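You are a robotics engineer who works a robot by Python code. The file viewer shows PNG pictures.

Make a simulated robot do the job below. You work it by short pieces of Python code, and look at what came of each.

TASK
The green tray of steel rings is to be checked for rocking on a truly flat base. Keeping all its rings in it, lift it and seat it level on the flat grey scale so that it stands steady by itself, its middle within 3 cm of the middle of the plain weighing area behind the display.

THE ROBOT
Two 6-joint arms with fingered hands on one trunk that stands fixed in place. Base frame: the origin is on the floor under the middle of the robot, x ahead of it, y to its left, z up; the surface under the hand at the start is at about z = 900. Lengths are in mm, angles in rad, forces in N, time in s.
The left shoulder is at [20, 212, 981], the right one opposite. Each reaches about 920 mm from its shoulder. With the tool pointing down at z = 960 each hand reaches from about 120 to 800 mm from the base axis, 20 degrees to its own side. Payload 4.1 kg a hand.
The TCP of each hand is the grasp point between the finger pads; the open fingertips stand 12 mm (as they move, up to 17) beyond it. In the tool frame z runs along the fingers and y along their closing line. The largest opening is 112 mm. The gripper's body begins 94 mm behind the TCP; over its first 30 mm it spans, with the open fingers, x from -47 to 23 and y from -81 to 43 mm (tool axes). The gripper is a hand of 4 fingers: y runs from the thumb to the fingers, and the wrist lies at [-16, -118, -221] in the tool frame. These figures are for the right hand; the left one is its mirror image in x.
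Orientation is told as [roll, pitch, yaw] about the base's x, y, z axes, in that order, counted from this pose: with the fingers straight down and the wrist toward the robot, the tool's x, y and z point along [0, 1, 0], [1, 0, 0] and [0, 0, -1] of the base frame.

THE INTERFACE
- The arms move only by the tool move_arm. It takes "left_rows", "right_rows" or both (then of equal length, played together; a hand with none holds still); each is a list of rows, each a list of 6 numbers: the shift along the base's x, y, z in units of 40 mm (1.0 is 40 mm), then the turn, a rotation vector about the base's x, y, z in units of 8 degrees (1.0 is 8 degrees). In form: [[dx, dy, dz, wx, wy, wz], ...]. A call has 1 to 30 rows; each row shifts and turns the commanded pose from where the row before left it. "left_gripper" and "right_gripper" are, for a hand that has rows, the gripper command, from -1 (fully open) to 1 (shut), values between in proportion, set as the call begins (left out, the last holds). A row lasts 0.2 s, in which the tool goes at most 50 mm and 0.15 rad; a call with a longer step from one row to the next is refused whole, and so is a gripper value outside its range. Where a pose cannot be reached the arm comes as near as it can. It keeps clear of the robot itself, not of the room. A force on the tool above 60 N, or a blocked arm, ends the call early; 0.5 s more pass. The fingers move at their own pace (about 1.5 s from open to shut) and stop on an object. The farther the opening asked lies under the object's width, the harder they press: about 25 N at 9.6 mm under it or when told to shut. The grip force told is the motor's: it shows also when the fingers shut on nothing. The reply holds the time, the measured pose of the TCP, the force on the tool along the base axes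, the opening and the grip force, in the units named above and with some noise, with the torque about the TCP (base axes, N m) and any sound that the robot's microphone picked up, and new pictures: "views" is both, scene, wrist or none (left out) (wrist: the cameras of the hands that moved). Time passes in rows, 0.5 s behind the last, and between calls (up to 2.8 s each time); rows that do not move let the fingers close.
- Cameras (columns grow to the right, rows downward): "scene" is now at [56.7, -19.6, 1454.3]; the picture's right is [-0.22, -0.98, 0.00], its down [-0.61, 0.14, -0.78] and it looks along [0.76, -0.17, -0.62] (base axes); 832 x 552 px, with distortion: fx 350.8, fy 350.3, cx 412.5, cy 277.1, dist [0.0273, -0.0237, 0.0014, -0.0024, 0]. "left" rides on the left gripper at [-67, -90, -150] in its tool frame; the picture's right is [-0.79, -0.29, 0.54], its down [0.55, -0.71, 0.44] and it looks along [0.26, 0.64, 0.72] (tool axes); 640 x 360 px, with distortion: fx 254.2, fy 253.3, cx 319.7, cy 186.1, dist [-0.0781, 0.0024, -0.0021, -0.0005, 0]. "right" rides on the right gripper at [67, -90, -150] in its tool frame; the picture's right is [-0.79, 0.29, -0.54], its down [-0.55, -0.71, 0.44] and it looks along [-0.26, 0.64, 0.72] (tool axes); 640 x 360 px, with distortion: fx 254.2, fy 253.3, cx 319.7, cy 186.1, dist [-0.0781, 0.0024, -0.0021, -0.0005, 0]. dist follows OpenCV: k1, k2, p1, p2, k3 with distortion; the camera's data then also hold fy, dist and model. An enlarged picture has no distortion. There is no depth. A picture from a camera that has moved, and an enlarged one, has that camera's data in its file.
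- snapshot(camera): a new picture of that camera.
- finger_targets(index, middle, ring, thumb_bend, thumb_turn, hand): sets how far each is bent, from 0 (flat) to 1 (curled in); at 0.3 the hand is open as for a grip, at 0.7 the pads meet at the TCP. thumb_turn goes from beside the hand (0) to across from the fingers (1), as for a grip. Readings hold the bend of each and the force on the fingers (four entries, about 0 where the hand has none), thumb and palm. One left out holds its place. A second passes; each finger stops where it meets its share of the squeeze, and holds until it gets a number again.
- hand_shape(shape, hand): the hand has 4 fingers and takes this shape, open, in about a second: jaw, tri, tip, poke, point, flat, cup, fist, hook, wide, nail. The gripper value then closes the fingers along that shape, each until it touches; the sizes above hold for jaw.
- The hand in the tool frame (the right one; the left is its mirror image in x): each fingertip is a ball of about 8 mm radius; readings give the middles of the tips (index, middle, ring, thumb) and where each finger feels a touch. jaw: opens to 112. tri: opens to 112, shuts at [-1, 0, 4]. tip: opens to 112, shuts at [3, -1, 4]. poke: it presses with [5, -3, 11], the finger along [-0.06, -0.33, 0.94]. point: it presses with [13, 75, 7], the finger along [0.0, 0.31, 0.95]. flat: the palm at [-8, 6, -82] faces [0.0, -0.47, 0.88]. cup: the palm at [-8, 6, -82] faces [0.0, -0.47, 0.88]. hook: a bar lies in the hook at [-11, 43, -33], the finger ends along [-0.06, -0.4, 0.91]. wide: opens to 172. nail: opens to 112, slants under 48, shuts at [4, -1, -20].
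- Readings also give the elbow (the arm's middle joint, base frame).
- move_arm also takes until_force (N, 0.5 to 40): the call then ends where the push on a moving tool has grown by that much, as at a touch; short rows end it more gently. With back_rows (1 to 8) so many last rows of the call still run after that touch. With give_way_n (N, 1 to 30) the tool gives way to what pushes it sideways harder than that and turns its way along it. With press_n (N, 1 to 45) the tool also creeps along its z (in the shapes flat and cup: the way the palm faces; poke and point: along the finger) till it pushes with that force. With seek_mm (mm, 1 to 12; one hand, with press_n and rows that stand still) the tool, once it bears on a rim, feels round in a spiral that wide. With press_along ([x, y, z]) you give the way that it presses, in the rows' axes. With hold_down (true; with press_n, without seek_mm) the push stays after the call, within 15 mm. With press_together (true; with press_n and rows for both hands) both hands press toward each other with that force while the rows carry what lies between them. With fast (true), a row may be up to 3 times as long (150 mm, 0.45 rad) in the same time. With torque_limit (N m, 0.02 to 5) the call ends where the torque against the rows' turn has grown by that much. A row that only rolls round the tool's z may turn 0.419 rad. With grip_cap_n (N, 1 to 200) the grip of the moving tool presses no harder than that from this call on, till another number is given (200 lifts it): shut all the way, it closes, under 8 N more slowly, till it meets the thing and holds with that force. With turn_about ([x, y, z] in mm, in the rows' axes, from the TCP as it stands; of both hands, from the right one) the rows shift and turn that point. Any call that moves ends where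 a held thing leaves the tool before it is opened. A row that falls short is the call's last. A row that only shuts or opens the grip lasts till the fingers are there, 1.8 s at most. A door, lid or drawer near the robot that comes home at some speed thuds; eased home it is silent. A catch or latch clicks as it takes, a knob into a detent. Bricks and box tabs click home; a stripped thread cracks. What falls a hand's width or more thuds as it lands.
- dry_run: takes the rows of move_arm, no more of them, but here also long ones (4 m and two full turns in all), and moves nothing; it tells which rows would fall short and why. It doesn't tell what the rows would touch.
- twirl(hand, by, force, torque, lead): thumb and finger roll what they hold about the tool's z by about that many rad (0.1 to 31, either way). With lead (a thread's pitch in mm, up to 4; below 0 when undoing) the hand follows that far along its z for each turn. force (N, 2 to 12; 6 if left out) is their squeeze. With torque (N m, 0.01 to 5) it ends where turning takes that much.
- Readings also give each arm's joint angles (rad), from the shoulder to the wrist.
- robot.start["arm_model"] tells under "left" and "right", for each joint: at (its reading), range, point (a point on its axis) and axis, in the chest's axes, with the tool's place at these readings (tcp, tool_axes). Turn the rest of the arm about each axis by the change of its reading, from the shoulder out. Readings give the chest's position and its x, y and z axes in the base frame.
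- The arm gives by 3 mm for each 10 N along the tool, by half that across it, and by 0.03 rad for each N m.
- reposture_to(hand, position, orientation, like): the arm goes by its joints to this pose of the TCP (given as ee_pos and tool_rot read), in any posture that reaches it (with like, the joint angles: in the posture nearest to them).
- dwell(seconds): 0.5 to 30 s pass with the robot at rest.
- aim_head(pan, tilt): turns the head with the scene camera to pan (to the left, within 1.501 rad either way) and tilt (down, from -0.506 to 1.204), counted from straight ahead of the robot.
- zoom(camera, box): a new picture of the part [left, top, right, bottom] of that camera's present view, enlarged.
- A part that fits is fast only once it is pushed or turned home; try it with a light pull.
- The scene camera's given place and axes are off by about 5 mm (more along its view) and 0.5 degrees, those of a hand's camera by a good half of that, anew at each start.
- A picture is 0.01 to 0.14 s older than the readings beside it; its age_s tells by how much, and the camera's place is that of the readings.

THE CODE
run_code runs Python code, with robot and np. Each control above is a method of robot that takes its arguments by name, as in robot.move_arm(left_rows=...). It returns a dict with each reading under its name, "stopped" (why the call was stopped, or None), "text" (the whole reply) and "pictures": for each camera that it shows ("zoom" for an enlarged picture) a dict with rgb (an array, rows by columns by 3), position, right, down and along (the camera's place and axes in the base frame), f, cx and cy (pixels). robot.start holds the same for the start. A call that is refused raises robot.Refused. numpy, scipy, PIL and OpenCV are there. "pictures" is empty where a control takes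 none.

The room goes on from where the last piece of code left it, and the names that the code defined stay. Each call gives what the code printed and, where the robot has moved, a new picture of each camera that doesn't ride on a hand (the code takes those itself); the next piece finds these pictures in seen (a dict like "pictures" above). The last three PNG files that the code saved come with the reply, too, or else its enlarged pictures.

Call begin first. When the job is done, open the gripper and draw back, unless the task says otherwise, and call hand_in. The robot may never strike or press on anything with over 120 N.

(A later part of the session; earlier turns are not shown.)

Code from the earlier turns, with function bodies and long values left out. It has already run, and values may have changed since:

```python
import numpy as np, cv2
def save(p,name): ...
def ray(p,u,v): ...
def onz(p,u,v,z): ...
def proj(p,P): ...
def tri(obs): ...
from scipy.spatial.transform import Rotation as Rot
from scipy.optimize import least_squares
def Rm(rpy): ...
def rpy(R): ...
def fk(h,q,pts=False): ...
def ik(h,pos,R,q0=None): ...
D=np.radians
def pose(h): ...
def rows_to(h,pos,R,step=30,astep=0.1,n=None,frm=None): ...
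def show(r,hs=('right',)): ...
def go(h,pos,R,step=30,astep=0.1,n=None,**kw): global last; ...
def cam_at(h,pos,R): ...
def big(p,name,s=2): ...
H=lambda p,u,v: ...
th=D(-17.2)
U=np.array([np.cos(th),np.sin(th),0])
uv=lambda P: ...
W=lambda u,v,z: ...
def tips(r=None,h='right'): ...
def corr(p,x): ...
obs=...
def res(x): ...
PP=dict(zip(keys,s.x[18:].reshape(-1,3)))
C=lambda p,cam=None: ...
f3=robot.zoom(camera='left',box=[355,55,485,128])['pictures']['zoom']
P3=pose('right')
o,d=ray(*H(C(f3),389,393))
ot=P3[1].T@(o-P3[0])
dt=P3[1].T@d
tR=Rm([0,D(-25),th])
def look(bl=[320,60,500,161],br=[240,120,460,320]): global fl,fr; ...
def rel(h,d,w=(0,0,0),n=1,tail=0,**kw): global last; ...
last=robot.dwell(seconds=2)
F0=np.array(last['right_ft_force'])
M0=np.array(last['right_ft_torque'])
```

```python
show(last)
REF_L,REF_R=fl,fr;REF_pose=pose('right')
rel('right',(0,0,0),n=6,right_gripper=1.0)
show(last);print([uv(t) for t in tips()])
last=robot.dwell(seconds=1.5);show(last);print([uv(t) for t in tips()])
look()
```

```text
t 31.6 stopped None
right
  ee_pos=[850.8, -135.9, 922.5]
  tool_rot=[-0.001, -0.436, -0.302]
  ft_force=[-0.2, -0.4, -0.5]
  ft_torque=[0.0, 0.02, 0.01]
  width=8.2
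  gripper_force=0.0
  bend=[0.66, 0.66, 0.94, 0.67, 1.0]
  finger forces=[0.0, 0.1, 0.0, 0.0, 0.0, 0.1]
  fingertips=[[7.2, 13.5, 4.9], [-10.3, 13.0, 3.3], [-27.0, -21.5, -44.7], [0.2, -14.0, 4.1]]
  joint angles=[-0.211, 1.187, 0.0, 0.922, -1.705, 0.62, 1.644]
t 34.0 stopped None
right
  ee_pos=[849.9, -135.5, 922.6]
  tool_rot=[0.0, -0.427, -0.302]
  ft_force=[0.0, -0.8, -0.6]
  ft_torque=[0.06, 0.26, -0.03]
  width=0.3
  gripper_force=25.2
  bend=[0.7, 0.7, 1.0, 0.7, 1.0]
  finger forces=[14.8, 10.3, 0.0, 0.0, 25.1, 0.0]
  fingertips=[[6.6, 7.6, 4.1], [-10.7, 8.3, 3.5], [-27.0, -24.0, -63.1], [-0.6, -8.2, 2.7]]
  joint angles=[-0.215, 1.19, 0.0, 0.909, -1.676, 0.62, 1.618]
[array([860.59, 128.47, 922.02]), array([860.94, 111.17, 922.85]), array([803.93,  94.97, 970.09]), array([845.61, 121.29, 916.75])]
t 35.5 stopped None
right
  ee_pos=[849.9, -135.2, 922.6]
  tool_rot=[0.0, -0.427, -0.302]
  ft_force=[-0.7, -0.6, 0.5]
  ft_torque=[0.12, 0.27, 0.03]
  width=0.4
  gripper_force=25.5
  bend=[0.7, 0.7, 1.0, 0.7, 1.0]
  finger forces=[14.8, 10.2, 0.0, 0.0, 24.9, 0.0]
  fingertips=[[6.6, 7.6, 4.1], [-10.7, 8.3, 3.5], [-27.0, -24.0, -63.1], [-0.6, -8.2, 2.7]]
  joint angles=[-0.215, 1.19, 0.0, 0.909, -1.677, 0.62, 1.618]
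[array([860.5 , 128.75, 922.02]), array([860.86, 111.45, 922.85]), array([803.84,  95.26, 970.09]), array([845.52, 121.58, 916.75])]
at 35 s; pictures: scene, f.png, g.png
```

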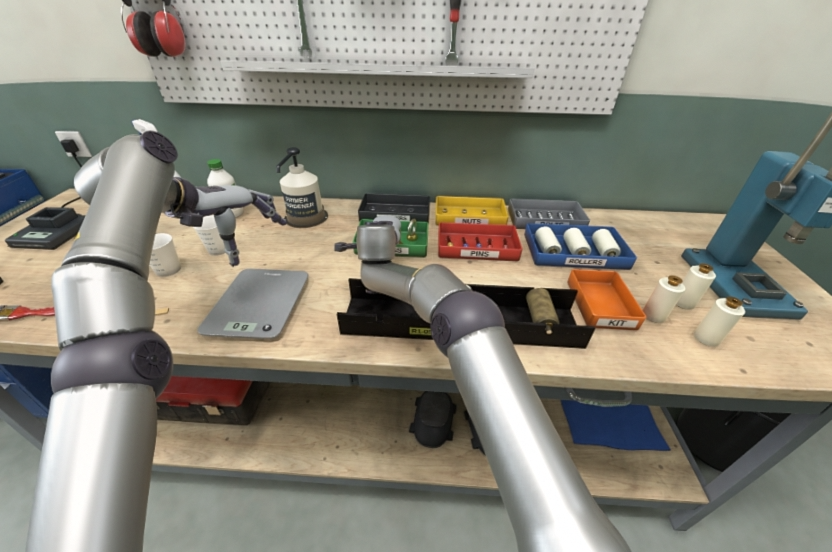

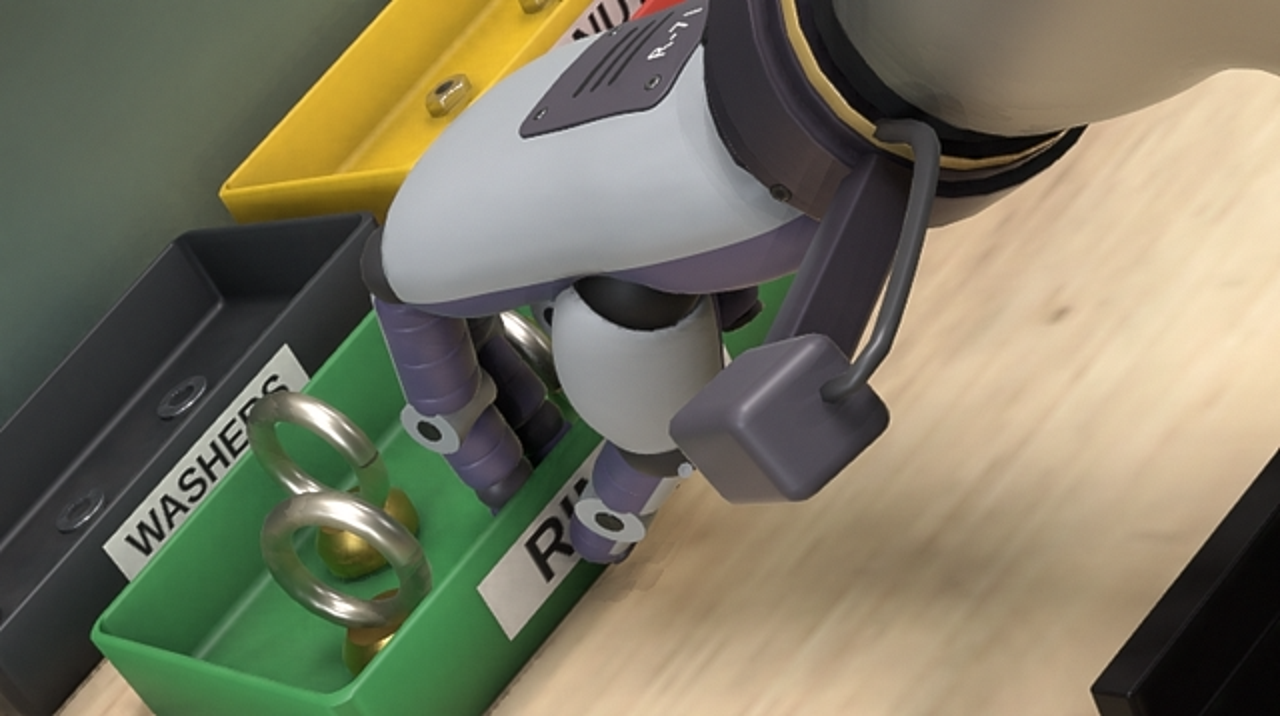

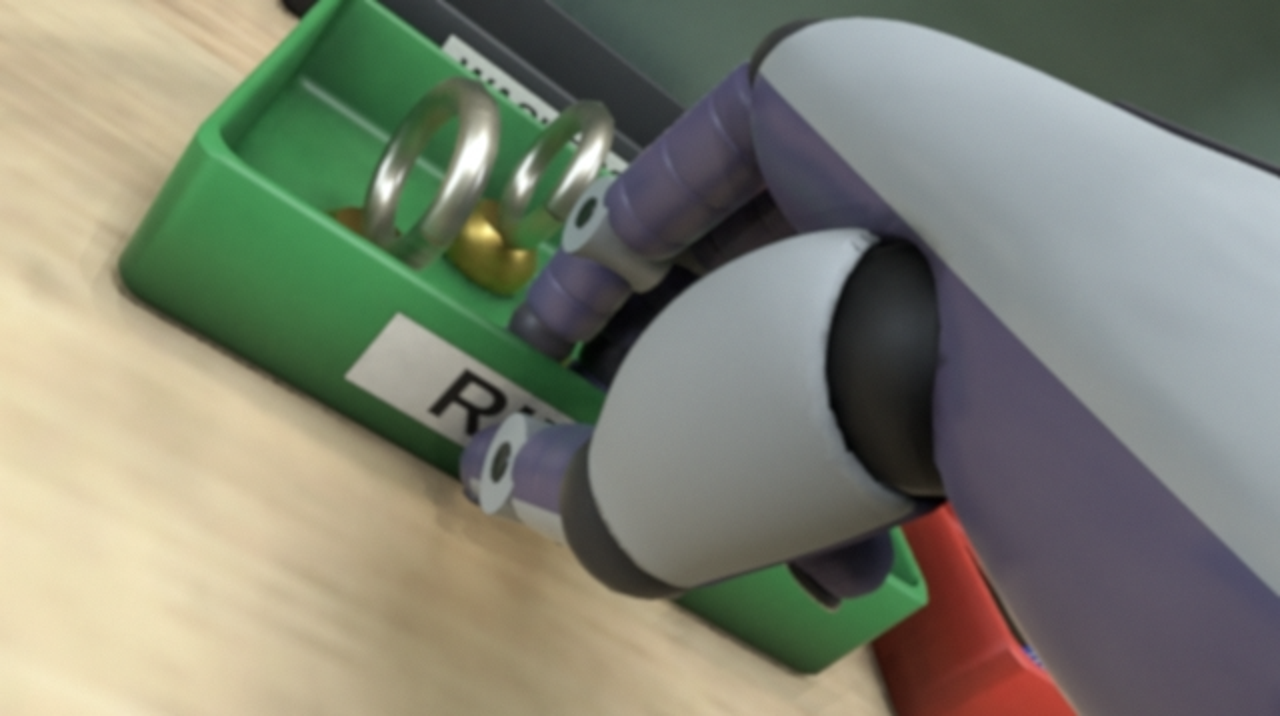

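```python
G_L,G_R=fl,fr;G_pose=pose('right')
rel('right',(0,0,8),n=8)
last=robot.dwell(seconds=2);show(last);print([uv(t) for t in tips()])
look()
```

```text
t 39.5 stopped None
right
  ee_pos=[851.2, -137.1, 930.8]
  tool_rot=[-0.005, -0.436, -0.302]
  ft_force=[-0.3, 0.9, -4.6]
  ft_torque=[0.13, 0.25, -0.03]
  width=0.0
  gripper_force=25.2
  bend=[0.7, 0.7, 1.0, 0.7, 1.0]
  finger forces=[15.1, 10.9, 0.0, 0.0, 26.0, 0.1]
  fingertips=[[6.6, 7.6, 4.1], [-10.7, 8.3, 3.5], [-27.0, -24.0, -63.1], [-0.2, -7.3, 2.7]]
  joint angles=[-0.22, 1.185, 0.0, 0.901, -1.669, 0.625, 1.6]
[array([862.32, 127.3 , 930.26]), array([862.63, 110.  , 931.18]), array([805.17,  94.14, 977.98]), array([848.2 , 120.53, 925.27])]
at 39 s; pictures: scene, f.png, g.png
```

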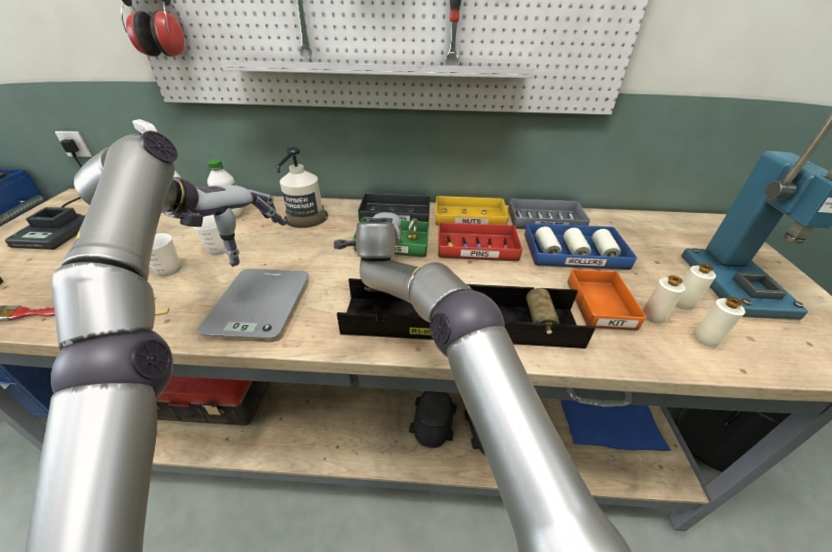

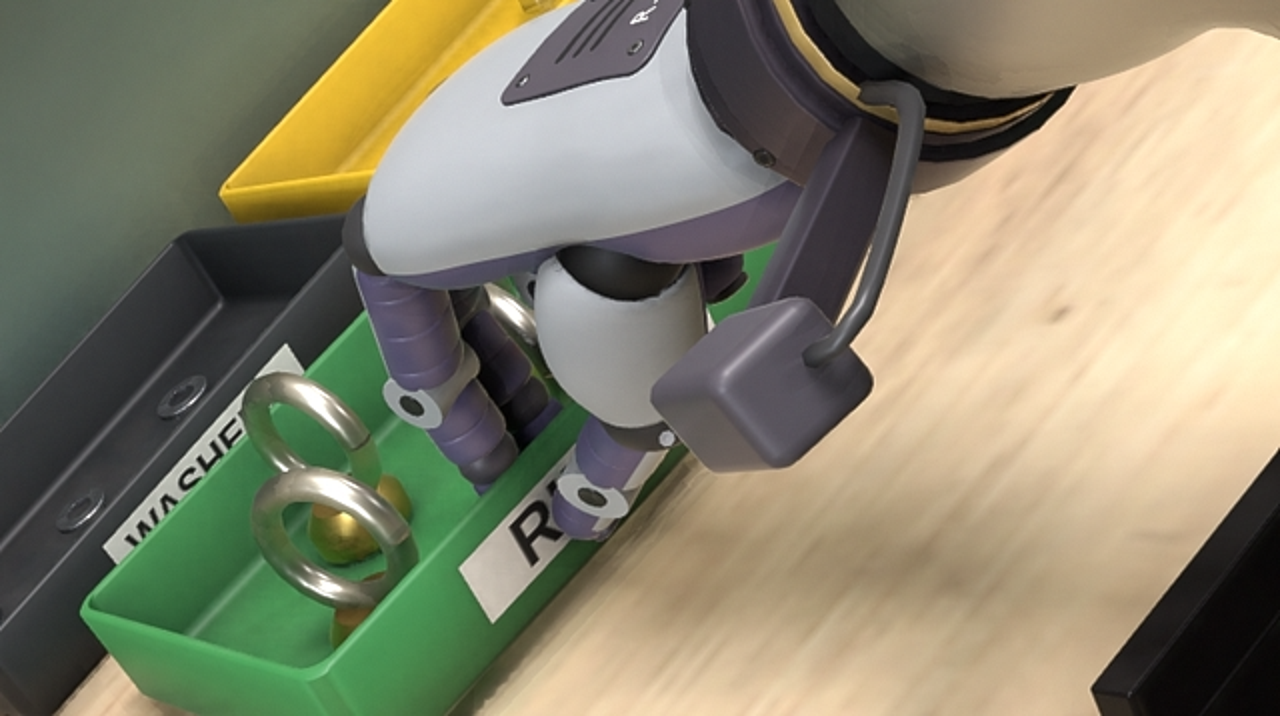

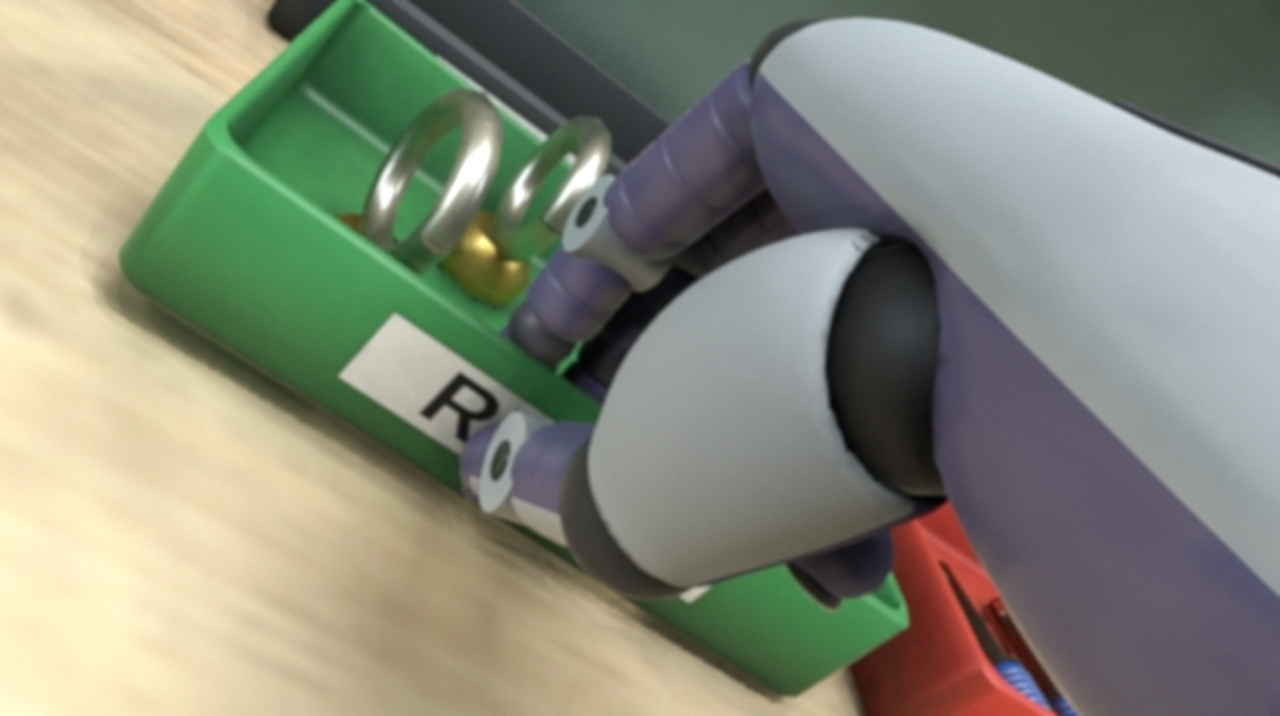

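```python
def fitpose(model,obsl):
    # model: dict name->world point at rest; obsl: list of (name,pic,u,v)
    c0=W(853,121,922)
    def f(x):
        R=Rot.from_rotvec(x[3:]/1000).as_matrix();r=[]
        for n,p,u,v in obsl:
            P=c0+R@(model[n]-c0)+x[:3];o,d=ray(p,u,v);w=P-o;r+=list(w-d*(w@d))
        return r
    s=least_squares(f,np.zeros(6));w=s.x[3:]/1000
    return uv(s.x[:3]),np.degrees(uv(w)),np.sqrt(np.mean(s.fun**2))
def near(p,u,v,P):
    o,d=ray(p,u,v);return o+d*((P-o)@d)
ref={'L':{'FL top':(337,701),'BL top':(91,634),'label TL':(477,588),'label BL':(511,640)},
     'R':{'FL top':(207,140),'FL bot':(120,268),'label TL':(399,313),'label BL':(345,377),'FR top':(927,600),'FR bot':(810,673)}}
model={}
for cam,pic in (('L',G_L),('R',G_R)):
    for k,(u,v) in ref[cam].items(): model[cam+k]=near(*H(C(pic),u,v),PP[k])
now={'L':{'FL top':(318,679),'BL top':(80,607),'label TL':(458,568),'label BL':(493,623)},
     'R':{'FL top':(214,133),'FL bot':(121,260),'label TL':(394,313),'label BL':(338,376),'FR top':(909,622),'FR bot':(790,695)}}
print(fitpose(model,[(cam+k,)+H(C(pic),*now[cam][k]) for cam,pic in (('L',fl),('R',fr)) for k in now[cam]]))
A_L,A_R=fl,fr
last=robot.dwell(seconds=4);show(last)
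look()
```

```text
(array([-1.19,  2.01,  4.78]), array([ 2.47, -0.38, -1.17]), np.float64(0.8973404322875072))
t 43.5 stopped None
right
  ee_pos=[851.2, -137.1, 930.8]
  tool_rot=[-0.005, -0.436, -0.302]
  ft_force=[0.2, -0.1, -5.0]
  ft_torque=[0.1, 0.27, 0.02]
  width=0.0
  gripper_force=25.1
  bend=[0.69, 0.7, 1.0, 0.71, 1.0]
  finger forces=[13.7, 12.0, 0.0, 0.1, 25.7, 0.1]
  fingertips=[[6.6, 7.6, 4.1], [-10.7, 8.3, 3.5], [-27.0, -24.0, -63.1], [-0.4, -7.6, 2.3]]
  joint angles=[-0.22, 1.185, 0.0, 0.901, -1.667, 0.625, 1.6]
at 43 s; pictures: scene, f.png, g.png
```

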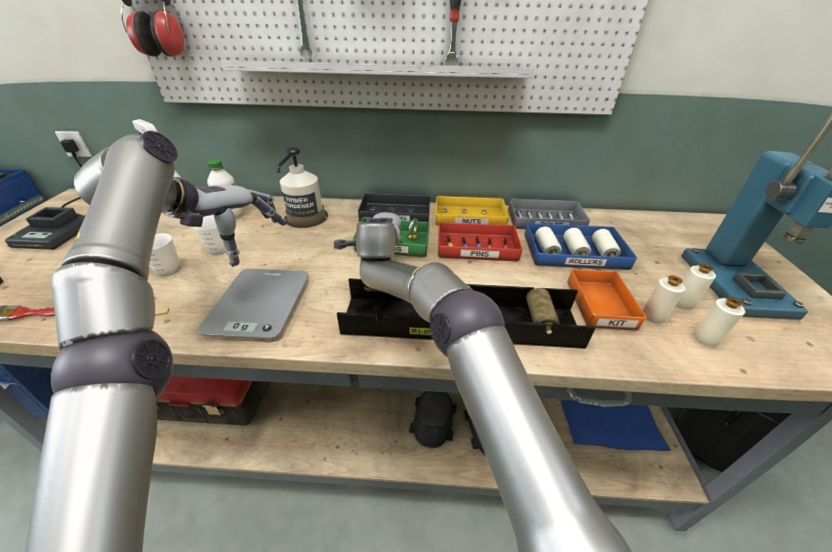

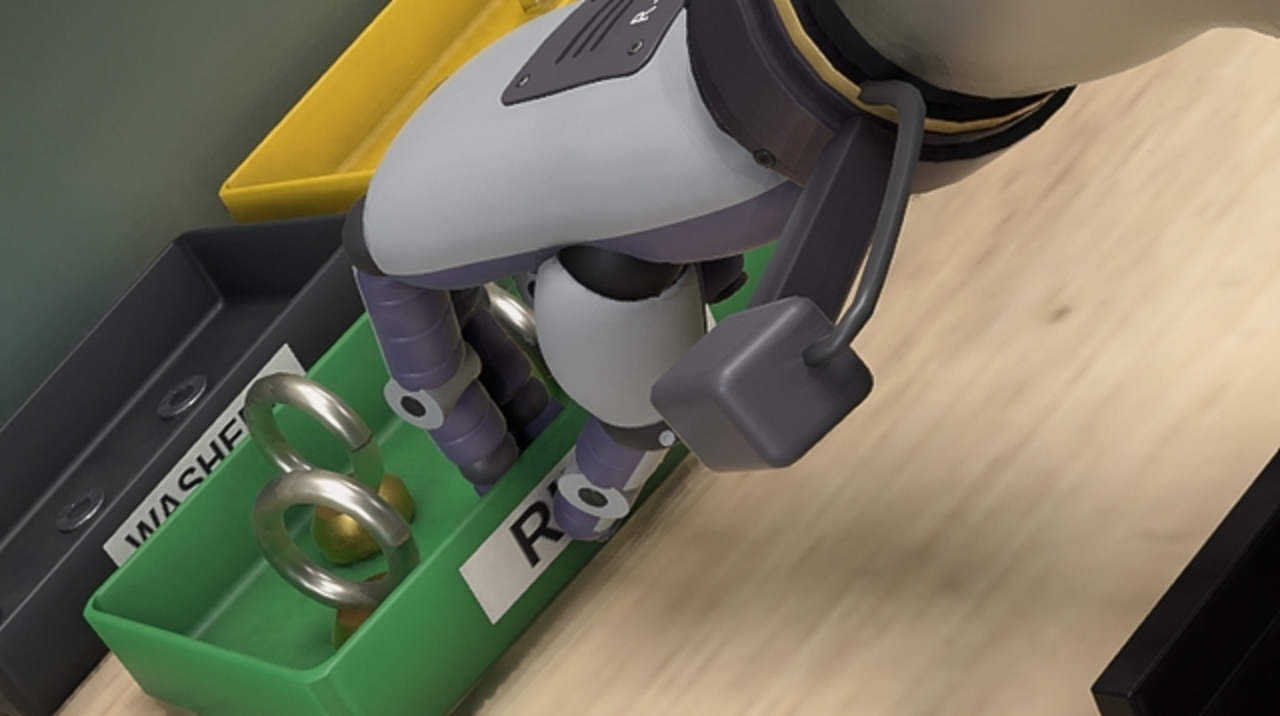

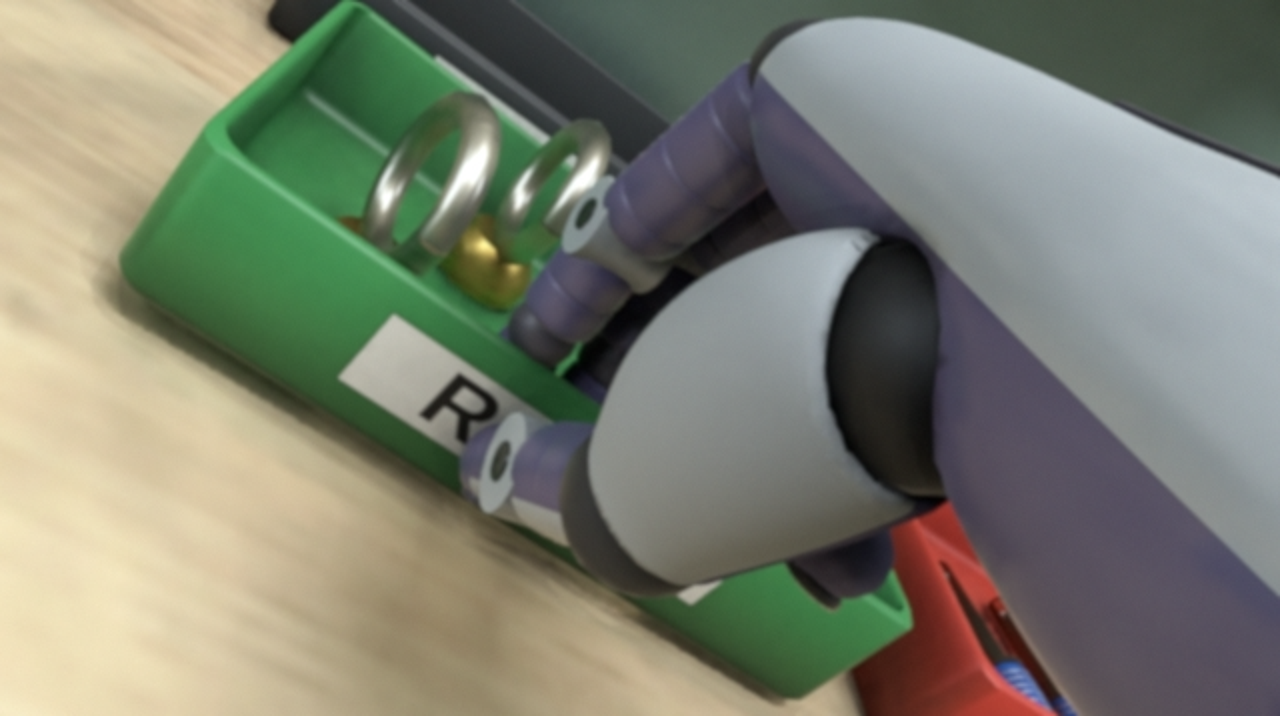

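```python
rel('right',(0,0,10),n=8)
last=robot.dwell(seconds=2);show(last);print([uv(t) for t in tips()])
look()
```

```text
t 47.4 stopped None
right
  ee_pos=[850.9, -136.9, 938.9]
  tool_rot=[-0.005, -0.436, -0.302]
  ft_force=[0.9, -0.1, -4.9]
  ft_torque=[0.15, 0.25, 0.02]
  width=0.0
  gripper_force=25.0
  bend=[0.69, 0.7, 1.0, 0.71, 1.0]
  finger forces=[13.9, 12.1, 0.0, 0.0, 25.7, 0.0]
  fingertips=[[6.6, 7.6, 4.1], [-10.7, 8.3, 3.5], [-27.0, -24.0, -63.1], [-0.4, -7.6, 2.3]]
  joint angles=[-0.225, 1.18, 0.0, 0.887, -1.635, 0.628, 1.566]
[array([861.98, 127.4 , 938.36]), array([862.29, 110.11, 939.28]), array([804.82,  94.24, 986.08]), array([847.41, 120.44, 933.61])]
at 47 s; pictures: scene, f.png, g.png
```

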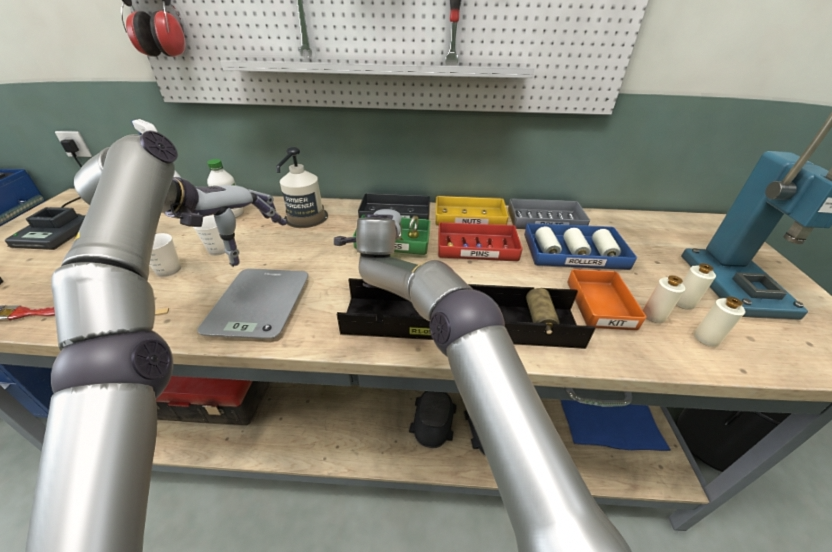

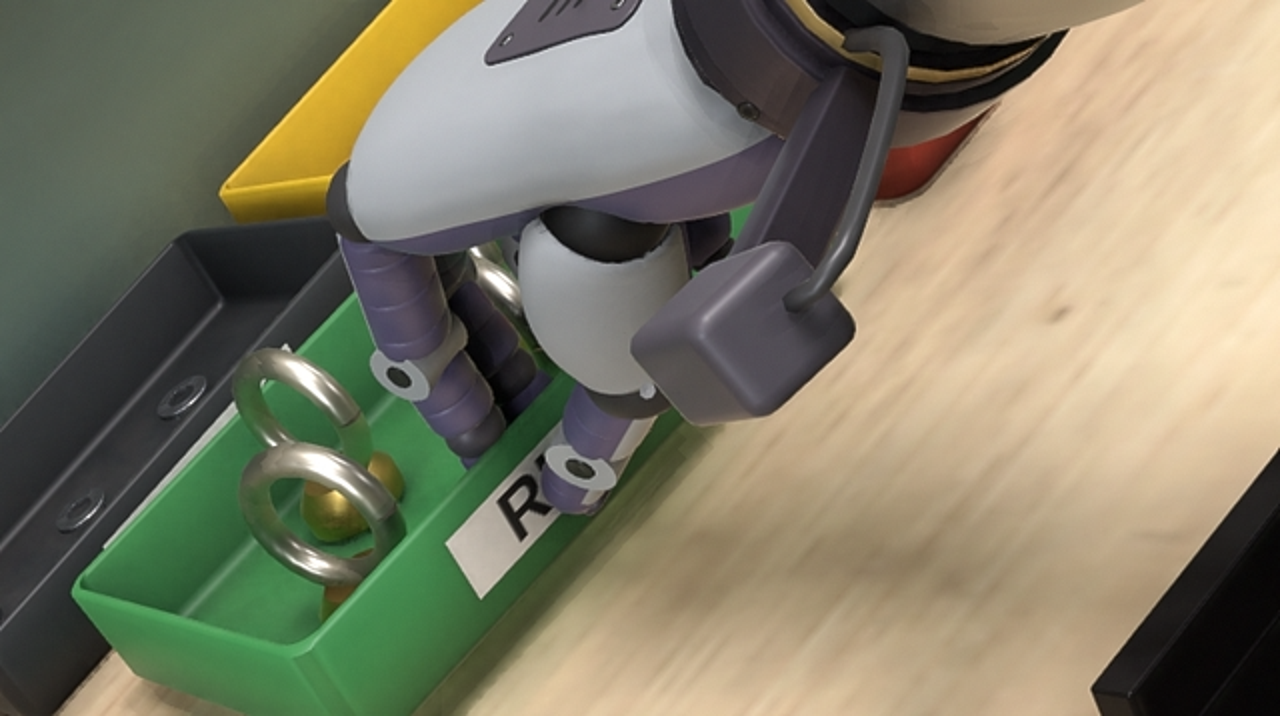

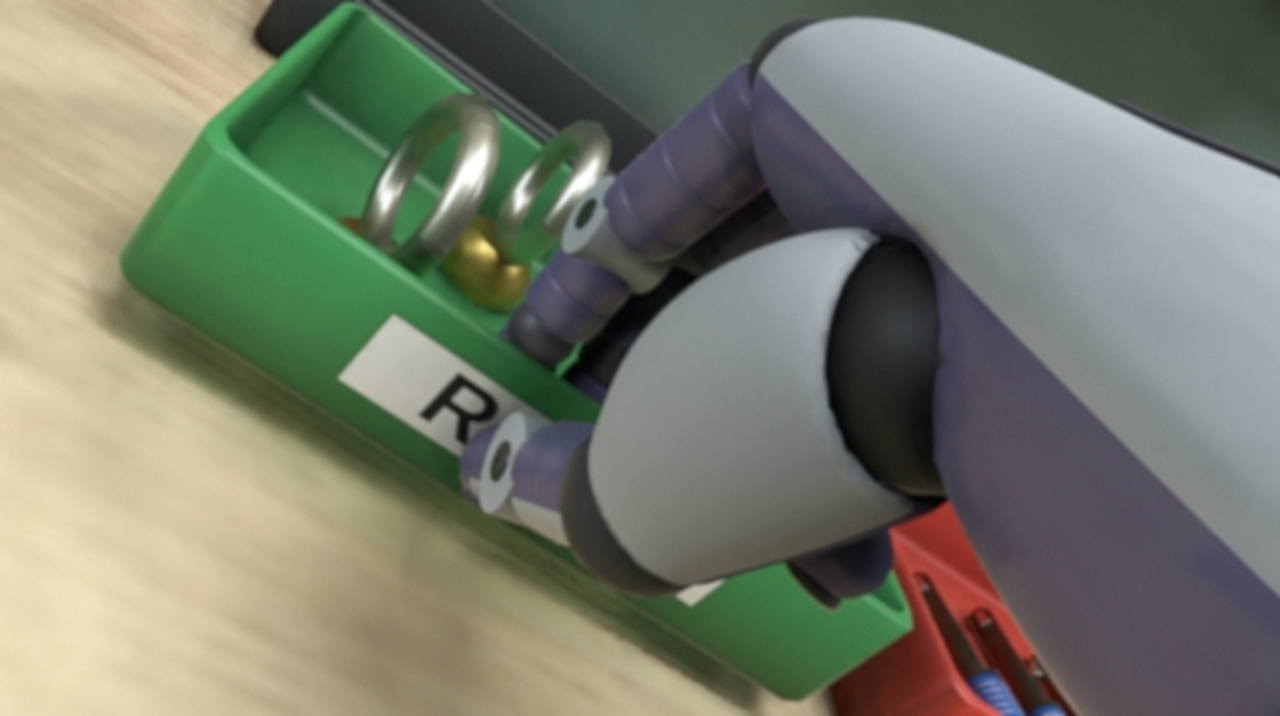

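```python
HOLD_R=fr
tpL=np.array([640,330,1080.]);tRL=Rm([0,0,D(-25)])
print(ik('left',tpL,tRL,last['left_joint angles']))
dr=robot.dry_run(left_rows=rows_to('left',tpL,tRL));print(dr['text'])
if 'every row' in dr['text']:
    go('left',tpL,tRL,step=35)
    last=robot.dwell(seconds=0.5)
    L3=robot.snapshot(camera='left')['pictures']['left'];L3['cam']='left';big(L3,'l.png')
    pp=np.array([proj(C(L3),(x,y,918)) for x,y in [(635,302),(585,138),(797,75),(848,236)]]);print(pp)
    x0,y0=pp.min(0)-15;x1,y1=pp.max(0)+15
    s3=robot.zoom(camera='left',box=[int(max(0,x0)),int(max(0,y0)),int(min(640,x1)),int(min(360,y1))])['pictures']['zoom'];s3['cam']='left';big(s3,'s.png')
show(last,('left','right'))
```

```text
(array([-0.  ,  0.63,  0.  ,  0.77, -0.04,  1.16, -0.53]), np.float64(2.557081100327269e-13))
every row is in reach
left fingertips at the last pose, as now bent (base frame): [[691.0, 292.0, 1076.0], [702.0, 313.0, 1076.0], [711.0, 333.0, 1080.0], [581.0, 357.0, 1078.0]]
[[408.81 261.34]
 [524.9  170.34]
 [407.02  94.7 ]
 [332.11 159.12]]
t 49.9 stopped None
left
  ee_pos=[638.2, 328.0, 1082.2]
  tool_rot=[-0.002, 0.001, -0.437]
  ft_force=[-0.3, 0.2, 0.5]
  ft_torque=[-0.02, -0.02, 0.01]
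  width=111.5
  gripper_force=0.1
  bend=[0.3, 0.3, 0.3, 0.3, 0.97]
  finger forces=[0.1, 0.0, 0.1, 0.0, 0.0, 0.0]
  fingertips=[[-11.8, 63.4, 4.7], [10.9, 64.3, 3.8], [34.0, 64.2, -0.3], [0.1, -63.5, 2.4]]
  joint angles=[-0.003, 0.628, 0.0, 0.771, -0.038, 1.168, -0.532]
right
  ee_pos=[851.4, -136.4, 939.2]
  tool_rot=[-0.005, -0.436, -0.302]
  ft_force=[-0.2, 0.6, -4.2]
  ft_torque=[0.1, 0.26, -0.01]
  width=0.0
  gripper_force=25.0
  bend=[0.69, 0.7, 1.0, 0.71, 1.0]
  finger forces=[14.2, 11.8, 0.0, 0.1, 25.7, 0.1]
  fingertips=[[6.6, 7.6, 4.1], [-10.7, 8.3, 3.5], [-27.0, -24.0, -63.1], [-0.4, -7.6, 2.3]]
  joint angles=[-0.227, 1.182, 0.0, 0.881, -1.634, 0.628, 1.562]
at 50 s; pictures: scene, l.png, s.png
```

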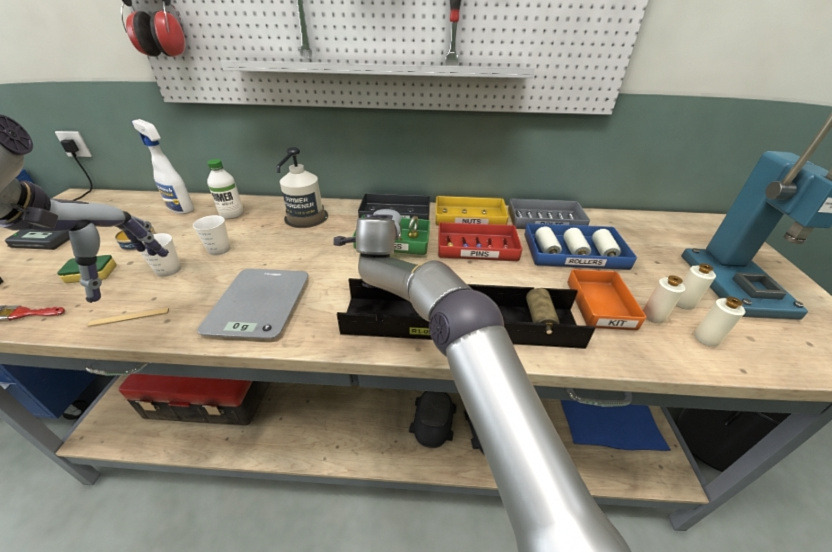

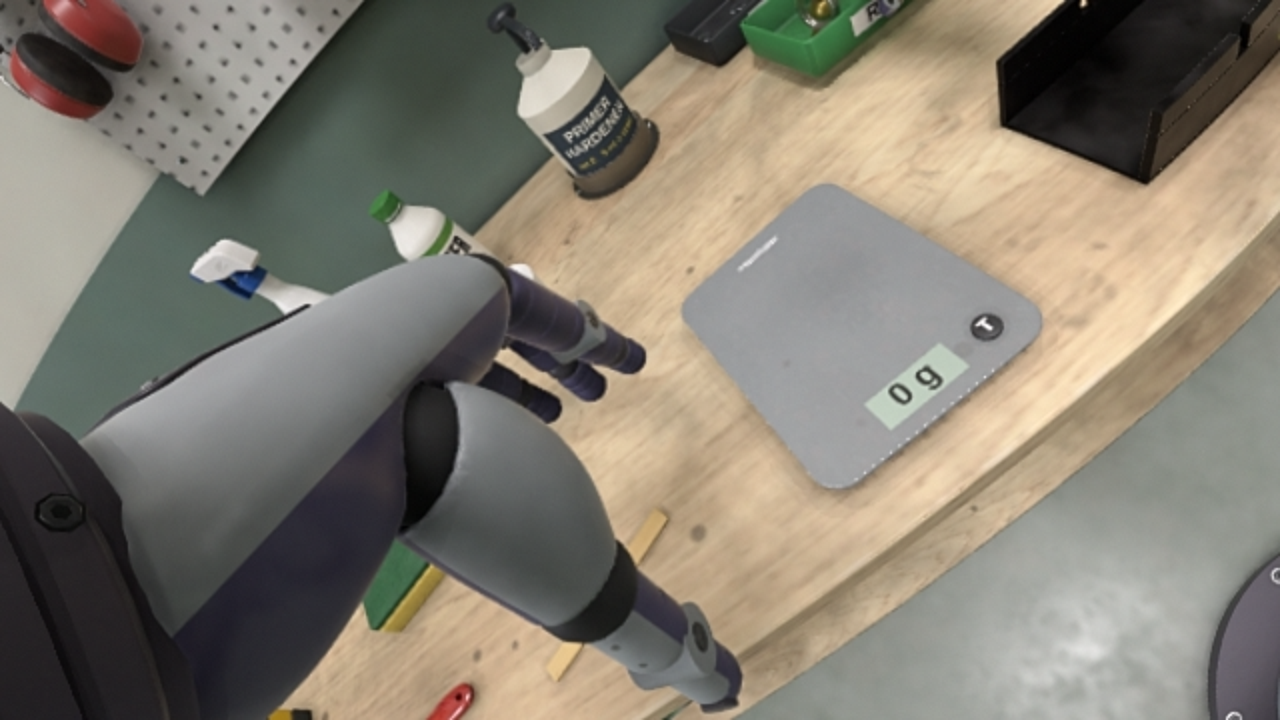

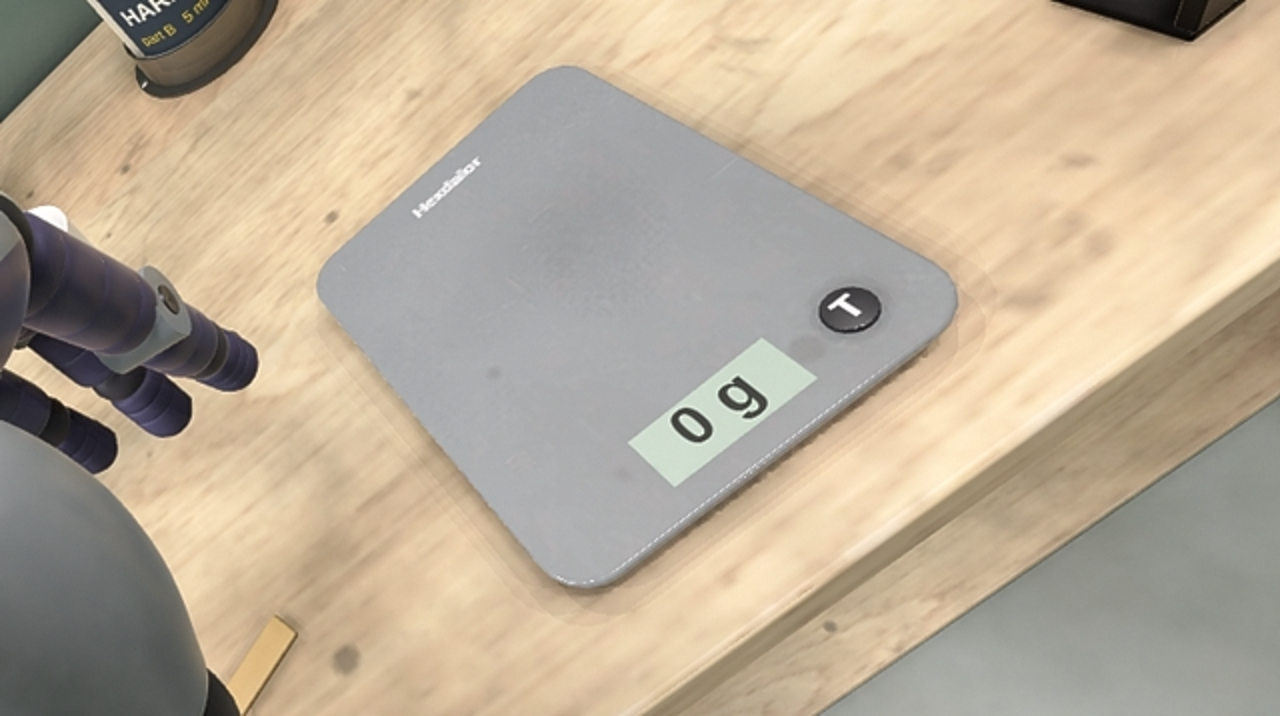

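```python
add={'disp BL':(675,487),'disp TL':(627,441),'disp TR':(763,338),'disp BR':(817,378),'T':(849,308),'H':(418,211)}
SP={}
for k,(u,v) in add.items():
    ob=obs[k]+[H(s3,u,v)];P,e=tri([(C(p),u,v) for p,u,v in ob]);SP[k]=P;print(k,P.round(1),uv(P).round(1),np.array(e))
zs=np.mean([SP[k][2] for k in SP if k!='T']);print(zs)
cs=C(s3)
E={'left':[(330,318),(545,566)],'front':[(625,567),(935,338)],'right':[(590,73),(930,262)],'back':[(330,258),(535,78)]}
for k,v in E.items(): print(k,[uv(onz(*H(cs,*q),zs)).round(1) for q in v])
for k,(u,v) in add.items(): print(k,uv(onz(*H(cs,u,v),zs)).round(1))
```

```text
disp BL [630.7 229.6 922.7] [534.6 405.8 922.7] [0.62 0.71 0.74]
disp TL [653.9 222.8 922.9] [558.8 406.2 922.9] [0.72 1.1  0.53]
disp TR [636.1 165.7 922.7] [558.6 346.3 922.7] [0.82 1.12 0.69]
disp BR [613.9 172.3 922. ] [535.5 346.2 922. ] [0.71 0.82 0.57]
T [618.3 145.  924.5] [547.8 321.3 924.5] [0.79 0.95 0.9 ]
H [807.6 164.  921.1] [723.  395.5 921.1] [1.63 0.87 3.26 1.82]
922.3032436056222
left [array([705.3, 465.1, 922.3]), array([539.5, 459.6, 922.3])]
front [array([522.2, 438. , 922.3]), array([522.4, 314.1, 922.3])]
right [array([716.2, 296.1, 922.3]), array([543.7, 293.7, 922.3])]
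back [array([737.9, 445.7, 922.3]), array([738.3, 311.7, 922.3])]
disp BL [534.2 406.3 922.3]
disp TL [558.7 406.5 922.3]
disp TR [558.4 346.8 922.3]
disp BR [535.1 346.8 922.3]
T [548.  321.2 922.3]
H [721.7 397.5 922.3]
at 50 s; pictures: none, as the robot has not moved
```

```python
tpL=np.array([660,500,1110.]);tRL=Rm([0,D(-5),D(-22)])
print(ik('left',tpL,tRL,last['left_joint angles']))
cm=cam_at('left',tpL,tRL);print(cm['position'],[proj(cm,W(*P)).round() for P in [(522,294,922),(522,462,922),(738,294,922),(738,462,922),(580,392,1000)]])
dr=robot.dry_run(left_rows=rows_to('left',tpL,tRL));print(dr['text'])
if 'every row' in dr['text']: go('left',tpL,tRL,step=35)
p0,Rr=pose('right')
Rlev=Rot.from_rotvec(-D(2.6)*U).as_matrix()@Rr
for dy in (0,2.4,6,10):
    Rt=Rot.from_rotvec([0,0,D(dy)]).as_matrix()@Rlev;q=last['right_joint angles'];out=[]
    for P in [(830,122,1000),(720,250,1000),(640,335,1000),(580,392,985),(580,392,945)]:
        q,e=ik('right',W(*P),Rt,q);out.append((round(q[3],2),round(q[5],2),round(e,1)))
    print(dy,np.array(out).tolist(),q,fk('right',q,True)[2][3:].round().tolist())
show(last)
```

```text
(array([ 0.27,  0.8 ,  0.  ,  0.2 ,  0.13,  1.36, -0.75]), np.float64(34.75298442816554))
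[ 539.65  476.36 1251.59] [array([631.,  88.]), array([529., 170.]), array([501.,  42.]), array([426., 102.]), array([535.,  68.])]
left hand would fall short: row 3, 4, 5, 6 (row 3: the arm is stretched; short by 29.0 mm and 0.017 rad; no clear posture reaches the last pose from here; it does with the tool turned by [0.209, -0.489, 0.035] rad about the base axes)
left fingertips at the last pose, as now bent (base frame): [[715.0, 467.0, 1109.0], [724.0, 488.0, 1109.0], [732.0, 510.0, 1113.0], [601.0, 526.0, 1100.0]]
0 [[0.92, 0.72, 0.0], [1.03, 0.93, 0.0], [0.86, 1.09, 0.0], [0.52, 1.21, 0.0], [0.77, 1.16, 0.0]] [-0.82  1.4   0.    0.77 -1.42  1.16  1.68] [[274.0, 36.0, 1099.0], [338.0, 109.0, 1103.0], [476.0, 255.0, 1096.0], [534.0, 234.0, 1063.0]]
2.4 [[0.96, 0.67, 0.0], [1.08, 0.88, 0.0], [0.95, 1.03, 0.0], [0.74, 1.14, 0.0], [0.88, 1.11, 0.0]] [-0.81  1.35  0.    0.88 -1.46  1.11  1.73] [[275.0, 26.0, 1116.0], [339.0, 99.0, 1115.0], [474.0, 246.0, 1096.0], [533.0, 229.0, 1063.0]]
6 [[1.01, 0.59, 0.0], [1.15, 0.81, 0.0], [1.05, 0.96, 0.0], [0.9, 1.06, 0.0], [1.0, 1.03, 0.0]] [-0.8   1.29  0.    1.   -1.52  1.03  1.78] [[277.0, 12.0, 1135.0], [340.0, 85.0, 1127.0], [472.0, 234.0, 1096.0], [532.0, 220.0, 1063.0]]
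10 [[1.05, 0.51, 0.0], [1.21, 0.74, 0.0], [1.13, 0.88, 0.0], [1.03, 0.98, 0.0], [1.11, 0.96, 0.0]] [-0.78  1.24  0.    1.11 -1.59  0.96  1.82] [[279.0, -2.0, 1150.0], [342.0, 70.0, 1137.0], [470.0, 220.0, 1096.0], [531.0, 210.0, 1063.0]]
t 49.9 stopped None
right
  ee_pos=[851.4, -136.4, 939.2]
  tool_rot=[-0.005, -0.436, -0.302]
  ft_force=[-0.2, 0.6, -4.2]
  ft_torque=[0.1, 0.26, -0.01]
  width=0.0
  gripper_force=25.0
  bend=[0.69, 0.7, 1.0, 0.71, 1.0]
  finger forces=[14.2, 11.8, 0.0, 0.1, 25.7, 0.1]
  fingertips=[[6.6, 7.6, 4.1], [-10.7, 8.3, 3.5], [-27.0, -24.0, -63.1], [-0.4, -7.6, 2.3]]
  joint angles=[-0.227, 1.182, 0.0, 0.881, -1.634, 0.628, 1.562]
at 50 s; pictures: scene
```

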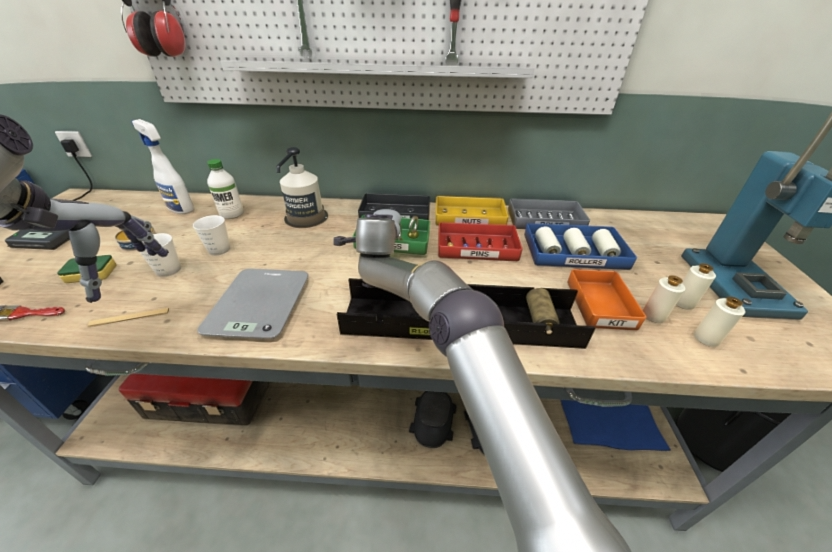

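```python
for P,pit,yw in [((600,470,1060),-3,-30),((570,490,1070),0,-30),((560,470,1080),0,-35),((540,500,1080),0,-35)]:
    tpL=np.array(P,float);tRL=Rm([0,D(pit),D(yw)])
    q,e=ik('left',tpL,tRL,last['left_joint angles'])
    cm=cam_at('left',tpL,tRL);print(P,q,round(e,1),cm['position'],[proj(cm,W(*P)).round().tolist() for P in [(522,294,922),(522,462,922),(738,294,922),(738,462,922),(580,392,1000)]])
tpL=np.array((560,480,1080.));tRL=Rm([0,0,D(-35)])
dr=robot.dry_run(left_rows=rows_to('left',tpL,tRL));print(dr['text'])
if 'every row' in dr['text']: go('left',tpL,tRL,step=35)
show(last,('left','right'))
L4=robot.snapshot(camera='left')['pictures']['left'];L4['cam']='left';big(L4,'l.png')
```

```text
(600, 470, 1060) [ 0.31  0.72  0.    0.44  0.21  1.43 -0.91] 0.0 [ 481.87  460.84 1205.08] [[531.0, 55.0], [441.0, 143.0], [417.0, 33.0], [354.0, 95.0], [432.0, 47.0]]
(570, 490, 1070) [ 0.33  0.68  0.    0.43  0.18  1.51 -0.92] 0.0 [ 458.56  476.98 1220.  ] [[508.0, 43.0], [425.0, 125.0], [405.0, 21.0], [345.0, 81.0], [416.0, 36.0]]
(560, 470, 1080) [ 0.31  0.63  0.    0.5   0.2   1.52 -0.97] 0.0 [ 447.85  466.74 1230.  ] [[474.0, 59.0], [402.0, 140.0], [379.0, 41.0], [325.0, 101.0], [388.0, 58.0]]
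(540, 500, 1080) [ 0.38  0.64  0.    0.43  0.23  1.59 -1.02] 0.0 [ 427.85  496.74 1230.  ] [[467.0, 46.0], [399.0, 123.0], [377.0, 33.0], [325.0, 89.0], [384.0, 44.0]]
every row is in reach
left fingertips at the last pose, as now bent (base frame): [[606.0, 436.0, 1074.0], [620.0, 454.0, 1074.0], [633.0, 473.0, 1078.0], [508.0, 518.0, 1076.0]]
t 51.7 stopped None
left
  ee_pos=[563.6, 482.5, 1077.6]
  tool_rot=[0.001, -0.002, -0.606]
  ft_force=[-0.1, 0.2, -0.2]
  ft_torque=[0.03, 0.0, -0.03]
  width=111.5
  gripper_force=0.0
  bend=[0.3, 0.3, 0.3, 0.3, 0.97]
  finger forces=[0.0, 0.1, 0.0, 0.1, 0.0, 0.0]
  fingertips=[[-11.8, 63.4, 4.7], [10.9, 64.3, 3.8], [34.0, 64.2, -0.3], [0.1, -63.5, 2.4]]
  joint angles=[0.328, 0.723, 0.0, 0.305, 0.208, 1.627, -0.967]
right
  ee_pos=[851.4, -136.4, 939.3]
  tool_rot=[-0.005, -0.436, -0.302]
  ft_force=[-0.4, -0.9, -4.5]
  ft_torque=[0.17, 0.28, -0.02]
  width=0.0
  gripper_force=24.6
  bend=[0.69, 0.7, 1.0, 0.71, 1.0]
  finger forces=[14.2, 11.9, 0.0, 0.0, 25.8, 0.1]
  fingertips=[[6.6, 7.6, 4.1], [-10.7, 8.3, 3.5], [-27.0, -24.0, -63.1], [-0.4, -7.6, 2.3]]
  joint angles=[-0.227, 1.182, 0.0, 0.881, -1.634, 0.628, 1.562]
at 52 s; pictures: scene, l.png
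```

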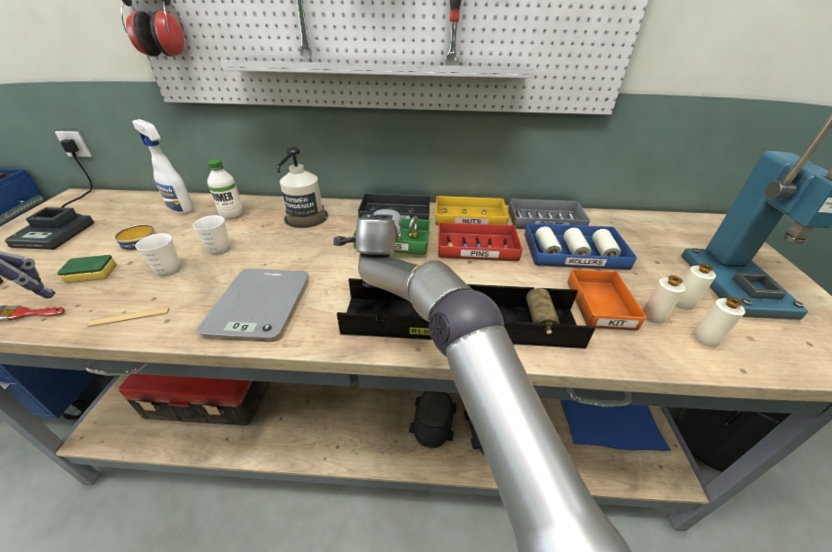

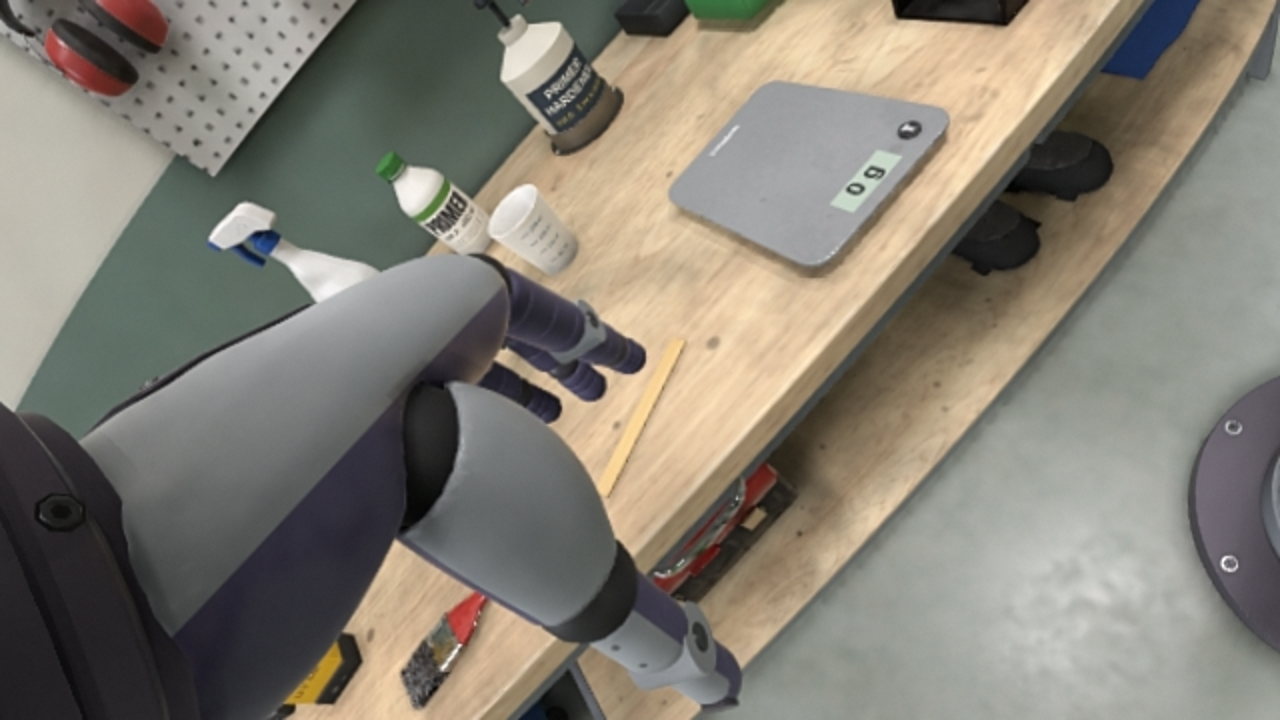

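```python
def srows(d,w,n):
    t=np.linspace(0,1,n+1);s=0.5-0.5*np.cos(np.pi*t);ds=np.diff(s)
    return [list(map(float,np.r_[np.array(d,float)*k/40,np.array(w,float)*k/D(8)])) for k in ds]
def smooth(d,w=(0,0,0),n=20,**kw):
    global last
    rows=srows(d,w,n);dr=robot.dry_run(right_rows=rows)
    if 'every row' not in dr['text']: print(dr['text']);return None
    last=robot.move_arm(right_rows=rows,**kw);return last
smooth(W(-30,5,57),-D(2.6)*U,n=16);show(last);print(uv(pose('right')[0]))
fr=robot.zoom(camera='right',box=[240,120,460,320])['pictures']['zoom'];big(fr,'g.png');fr['cam']='right'
```

```text
t 55.3 stopped None
right
  ee_pos=[823.5, -123.4, 996.2]
  tool_rot=[-0.049, -0.433, -0.279]
  ft_force=[0.4, 0.3, -5.1]
  ft_torque=[0.16, 0.3, -0.04]
  width=0.0
  gripper_force=24.8
  bend=[0.69, 0.7, 1.0, 0.71, 1.0]
  finger forces=[14.1, 12.0, 0.0, 0.0, 25.6, 0.1]
  fingertips=[[6.6, 7.6, 4.1], [-11.3, 6.5, 4.1], [-27.0, -24.0, -63.1], [-0.4, -7.6, 2.3]]
  joint angles=[-0.298, 1.059, 0.0, 0.986, -1.571, 0.71, 1.491]
[823.16 125.63 996.2 ]
at 55 s; pictures: scene, g.png
```

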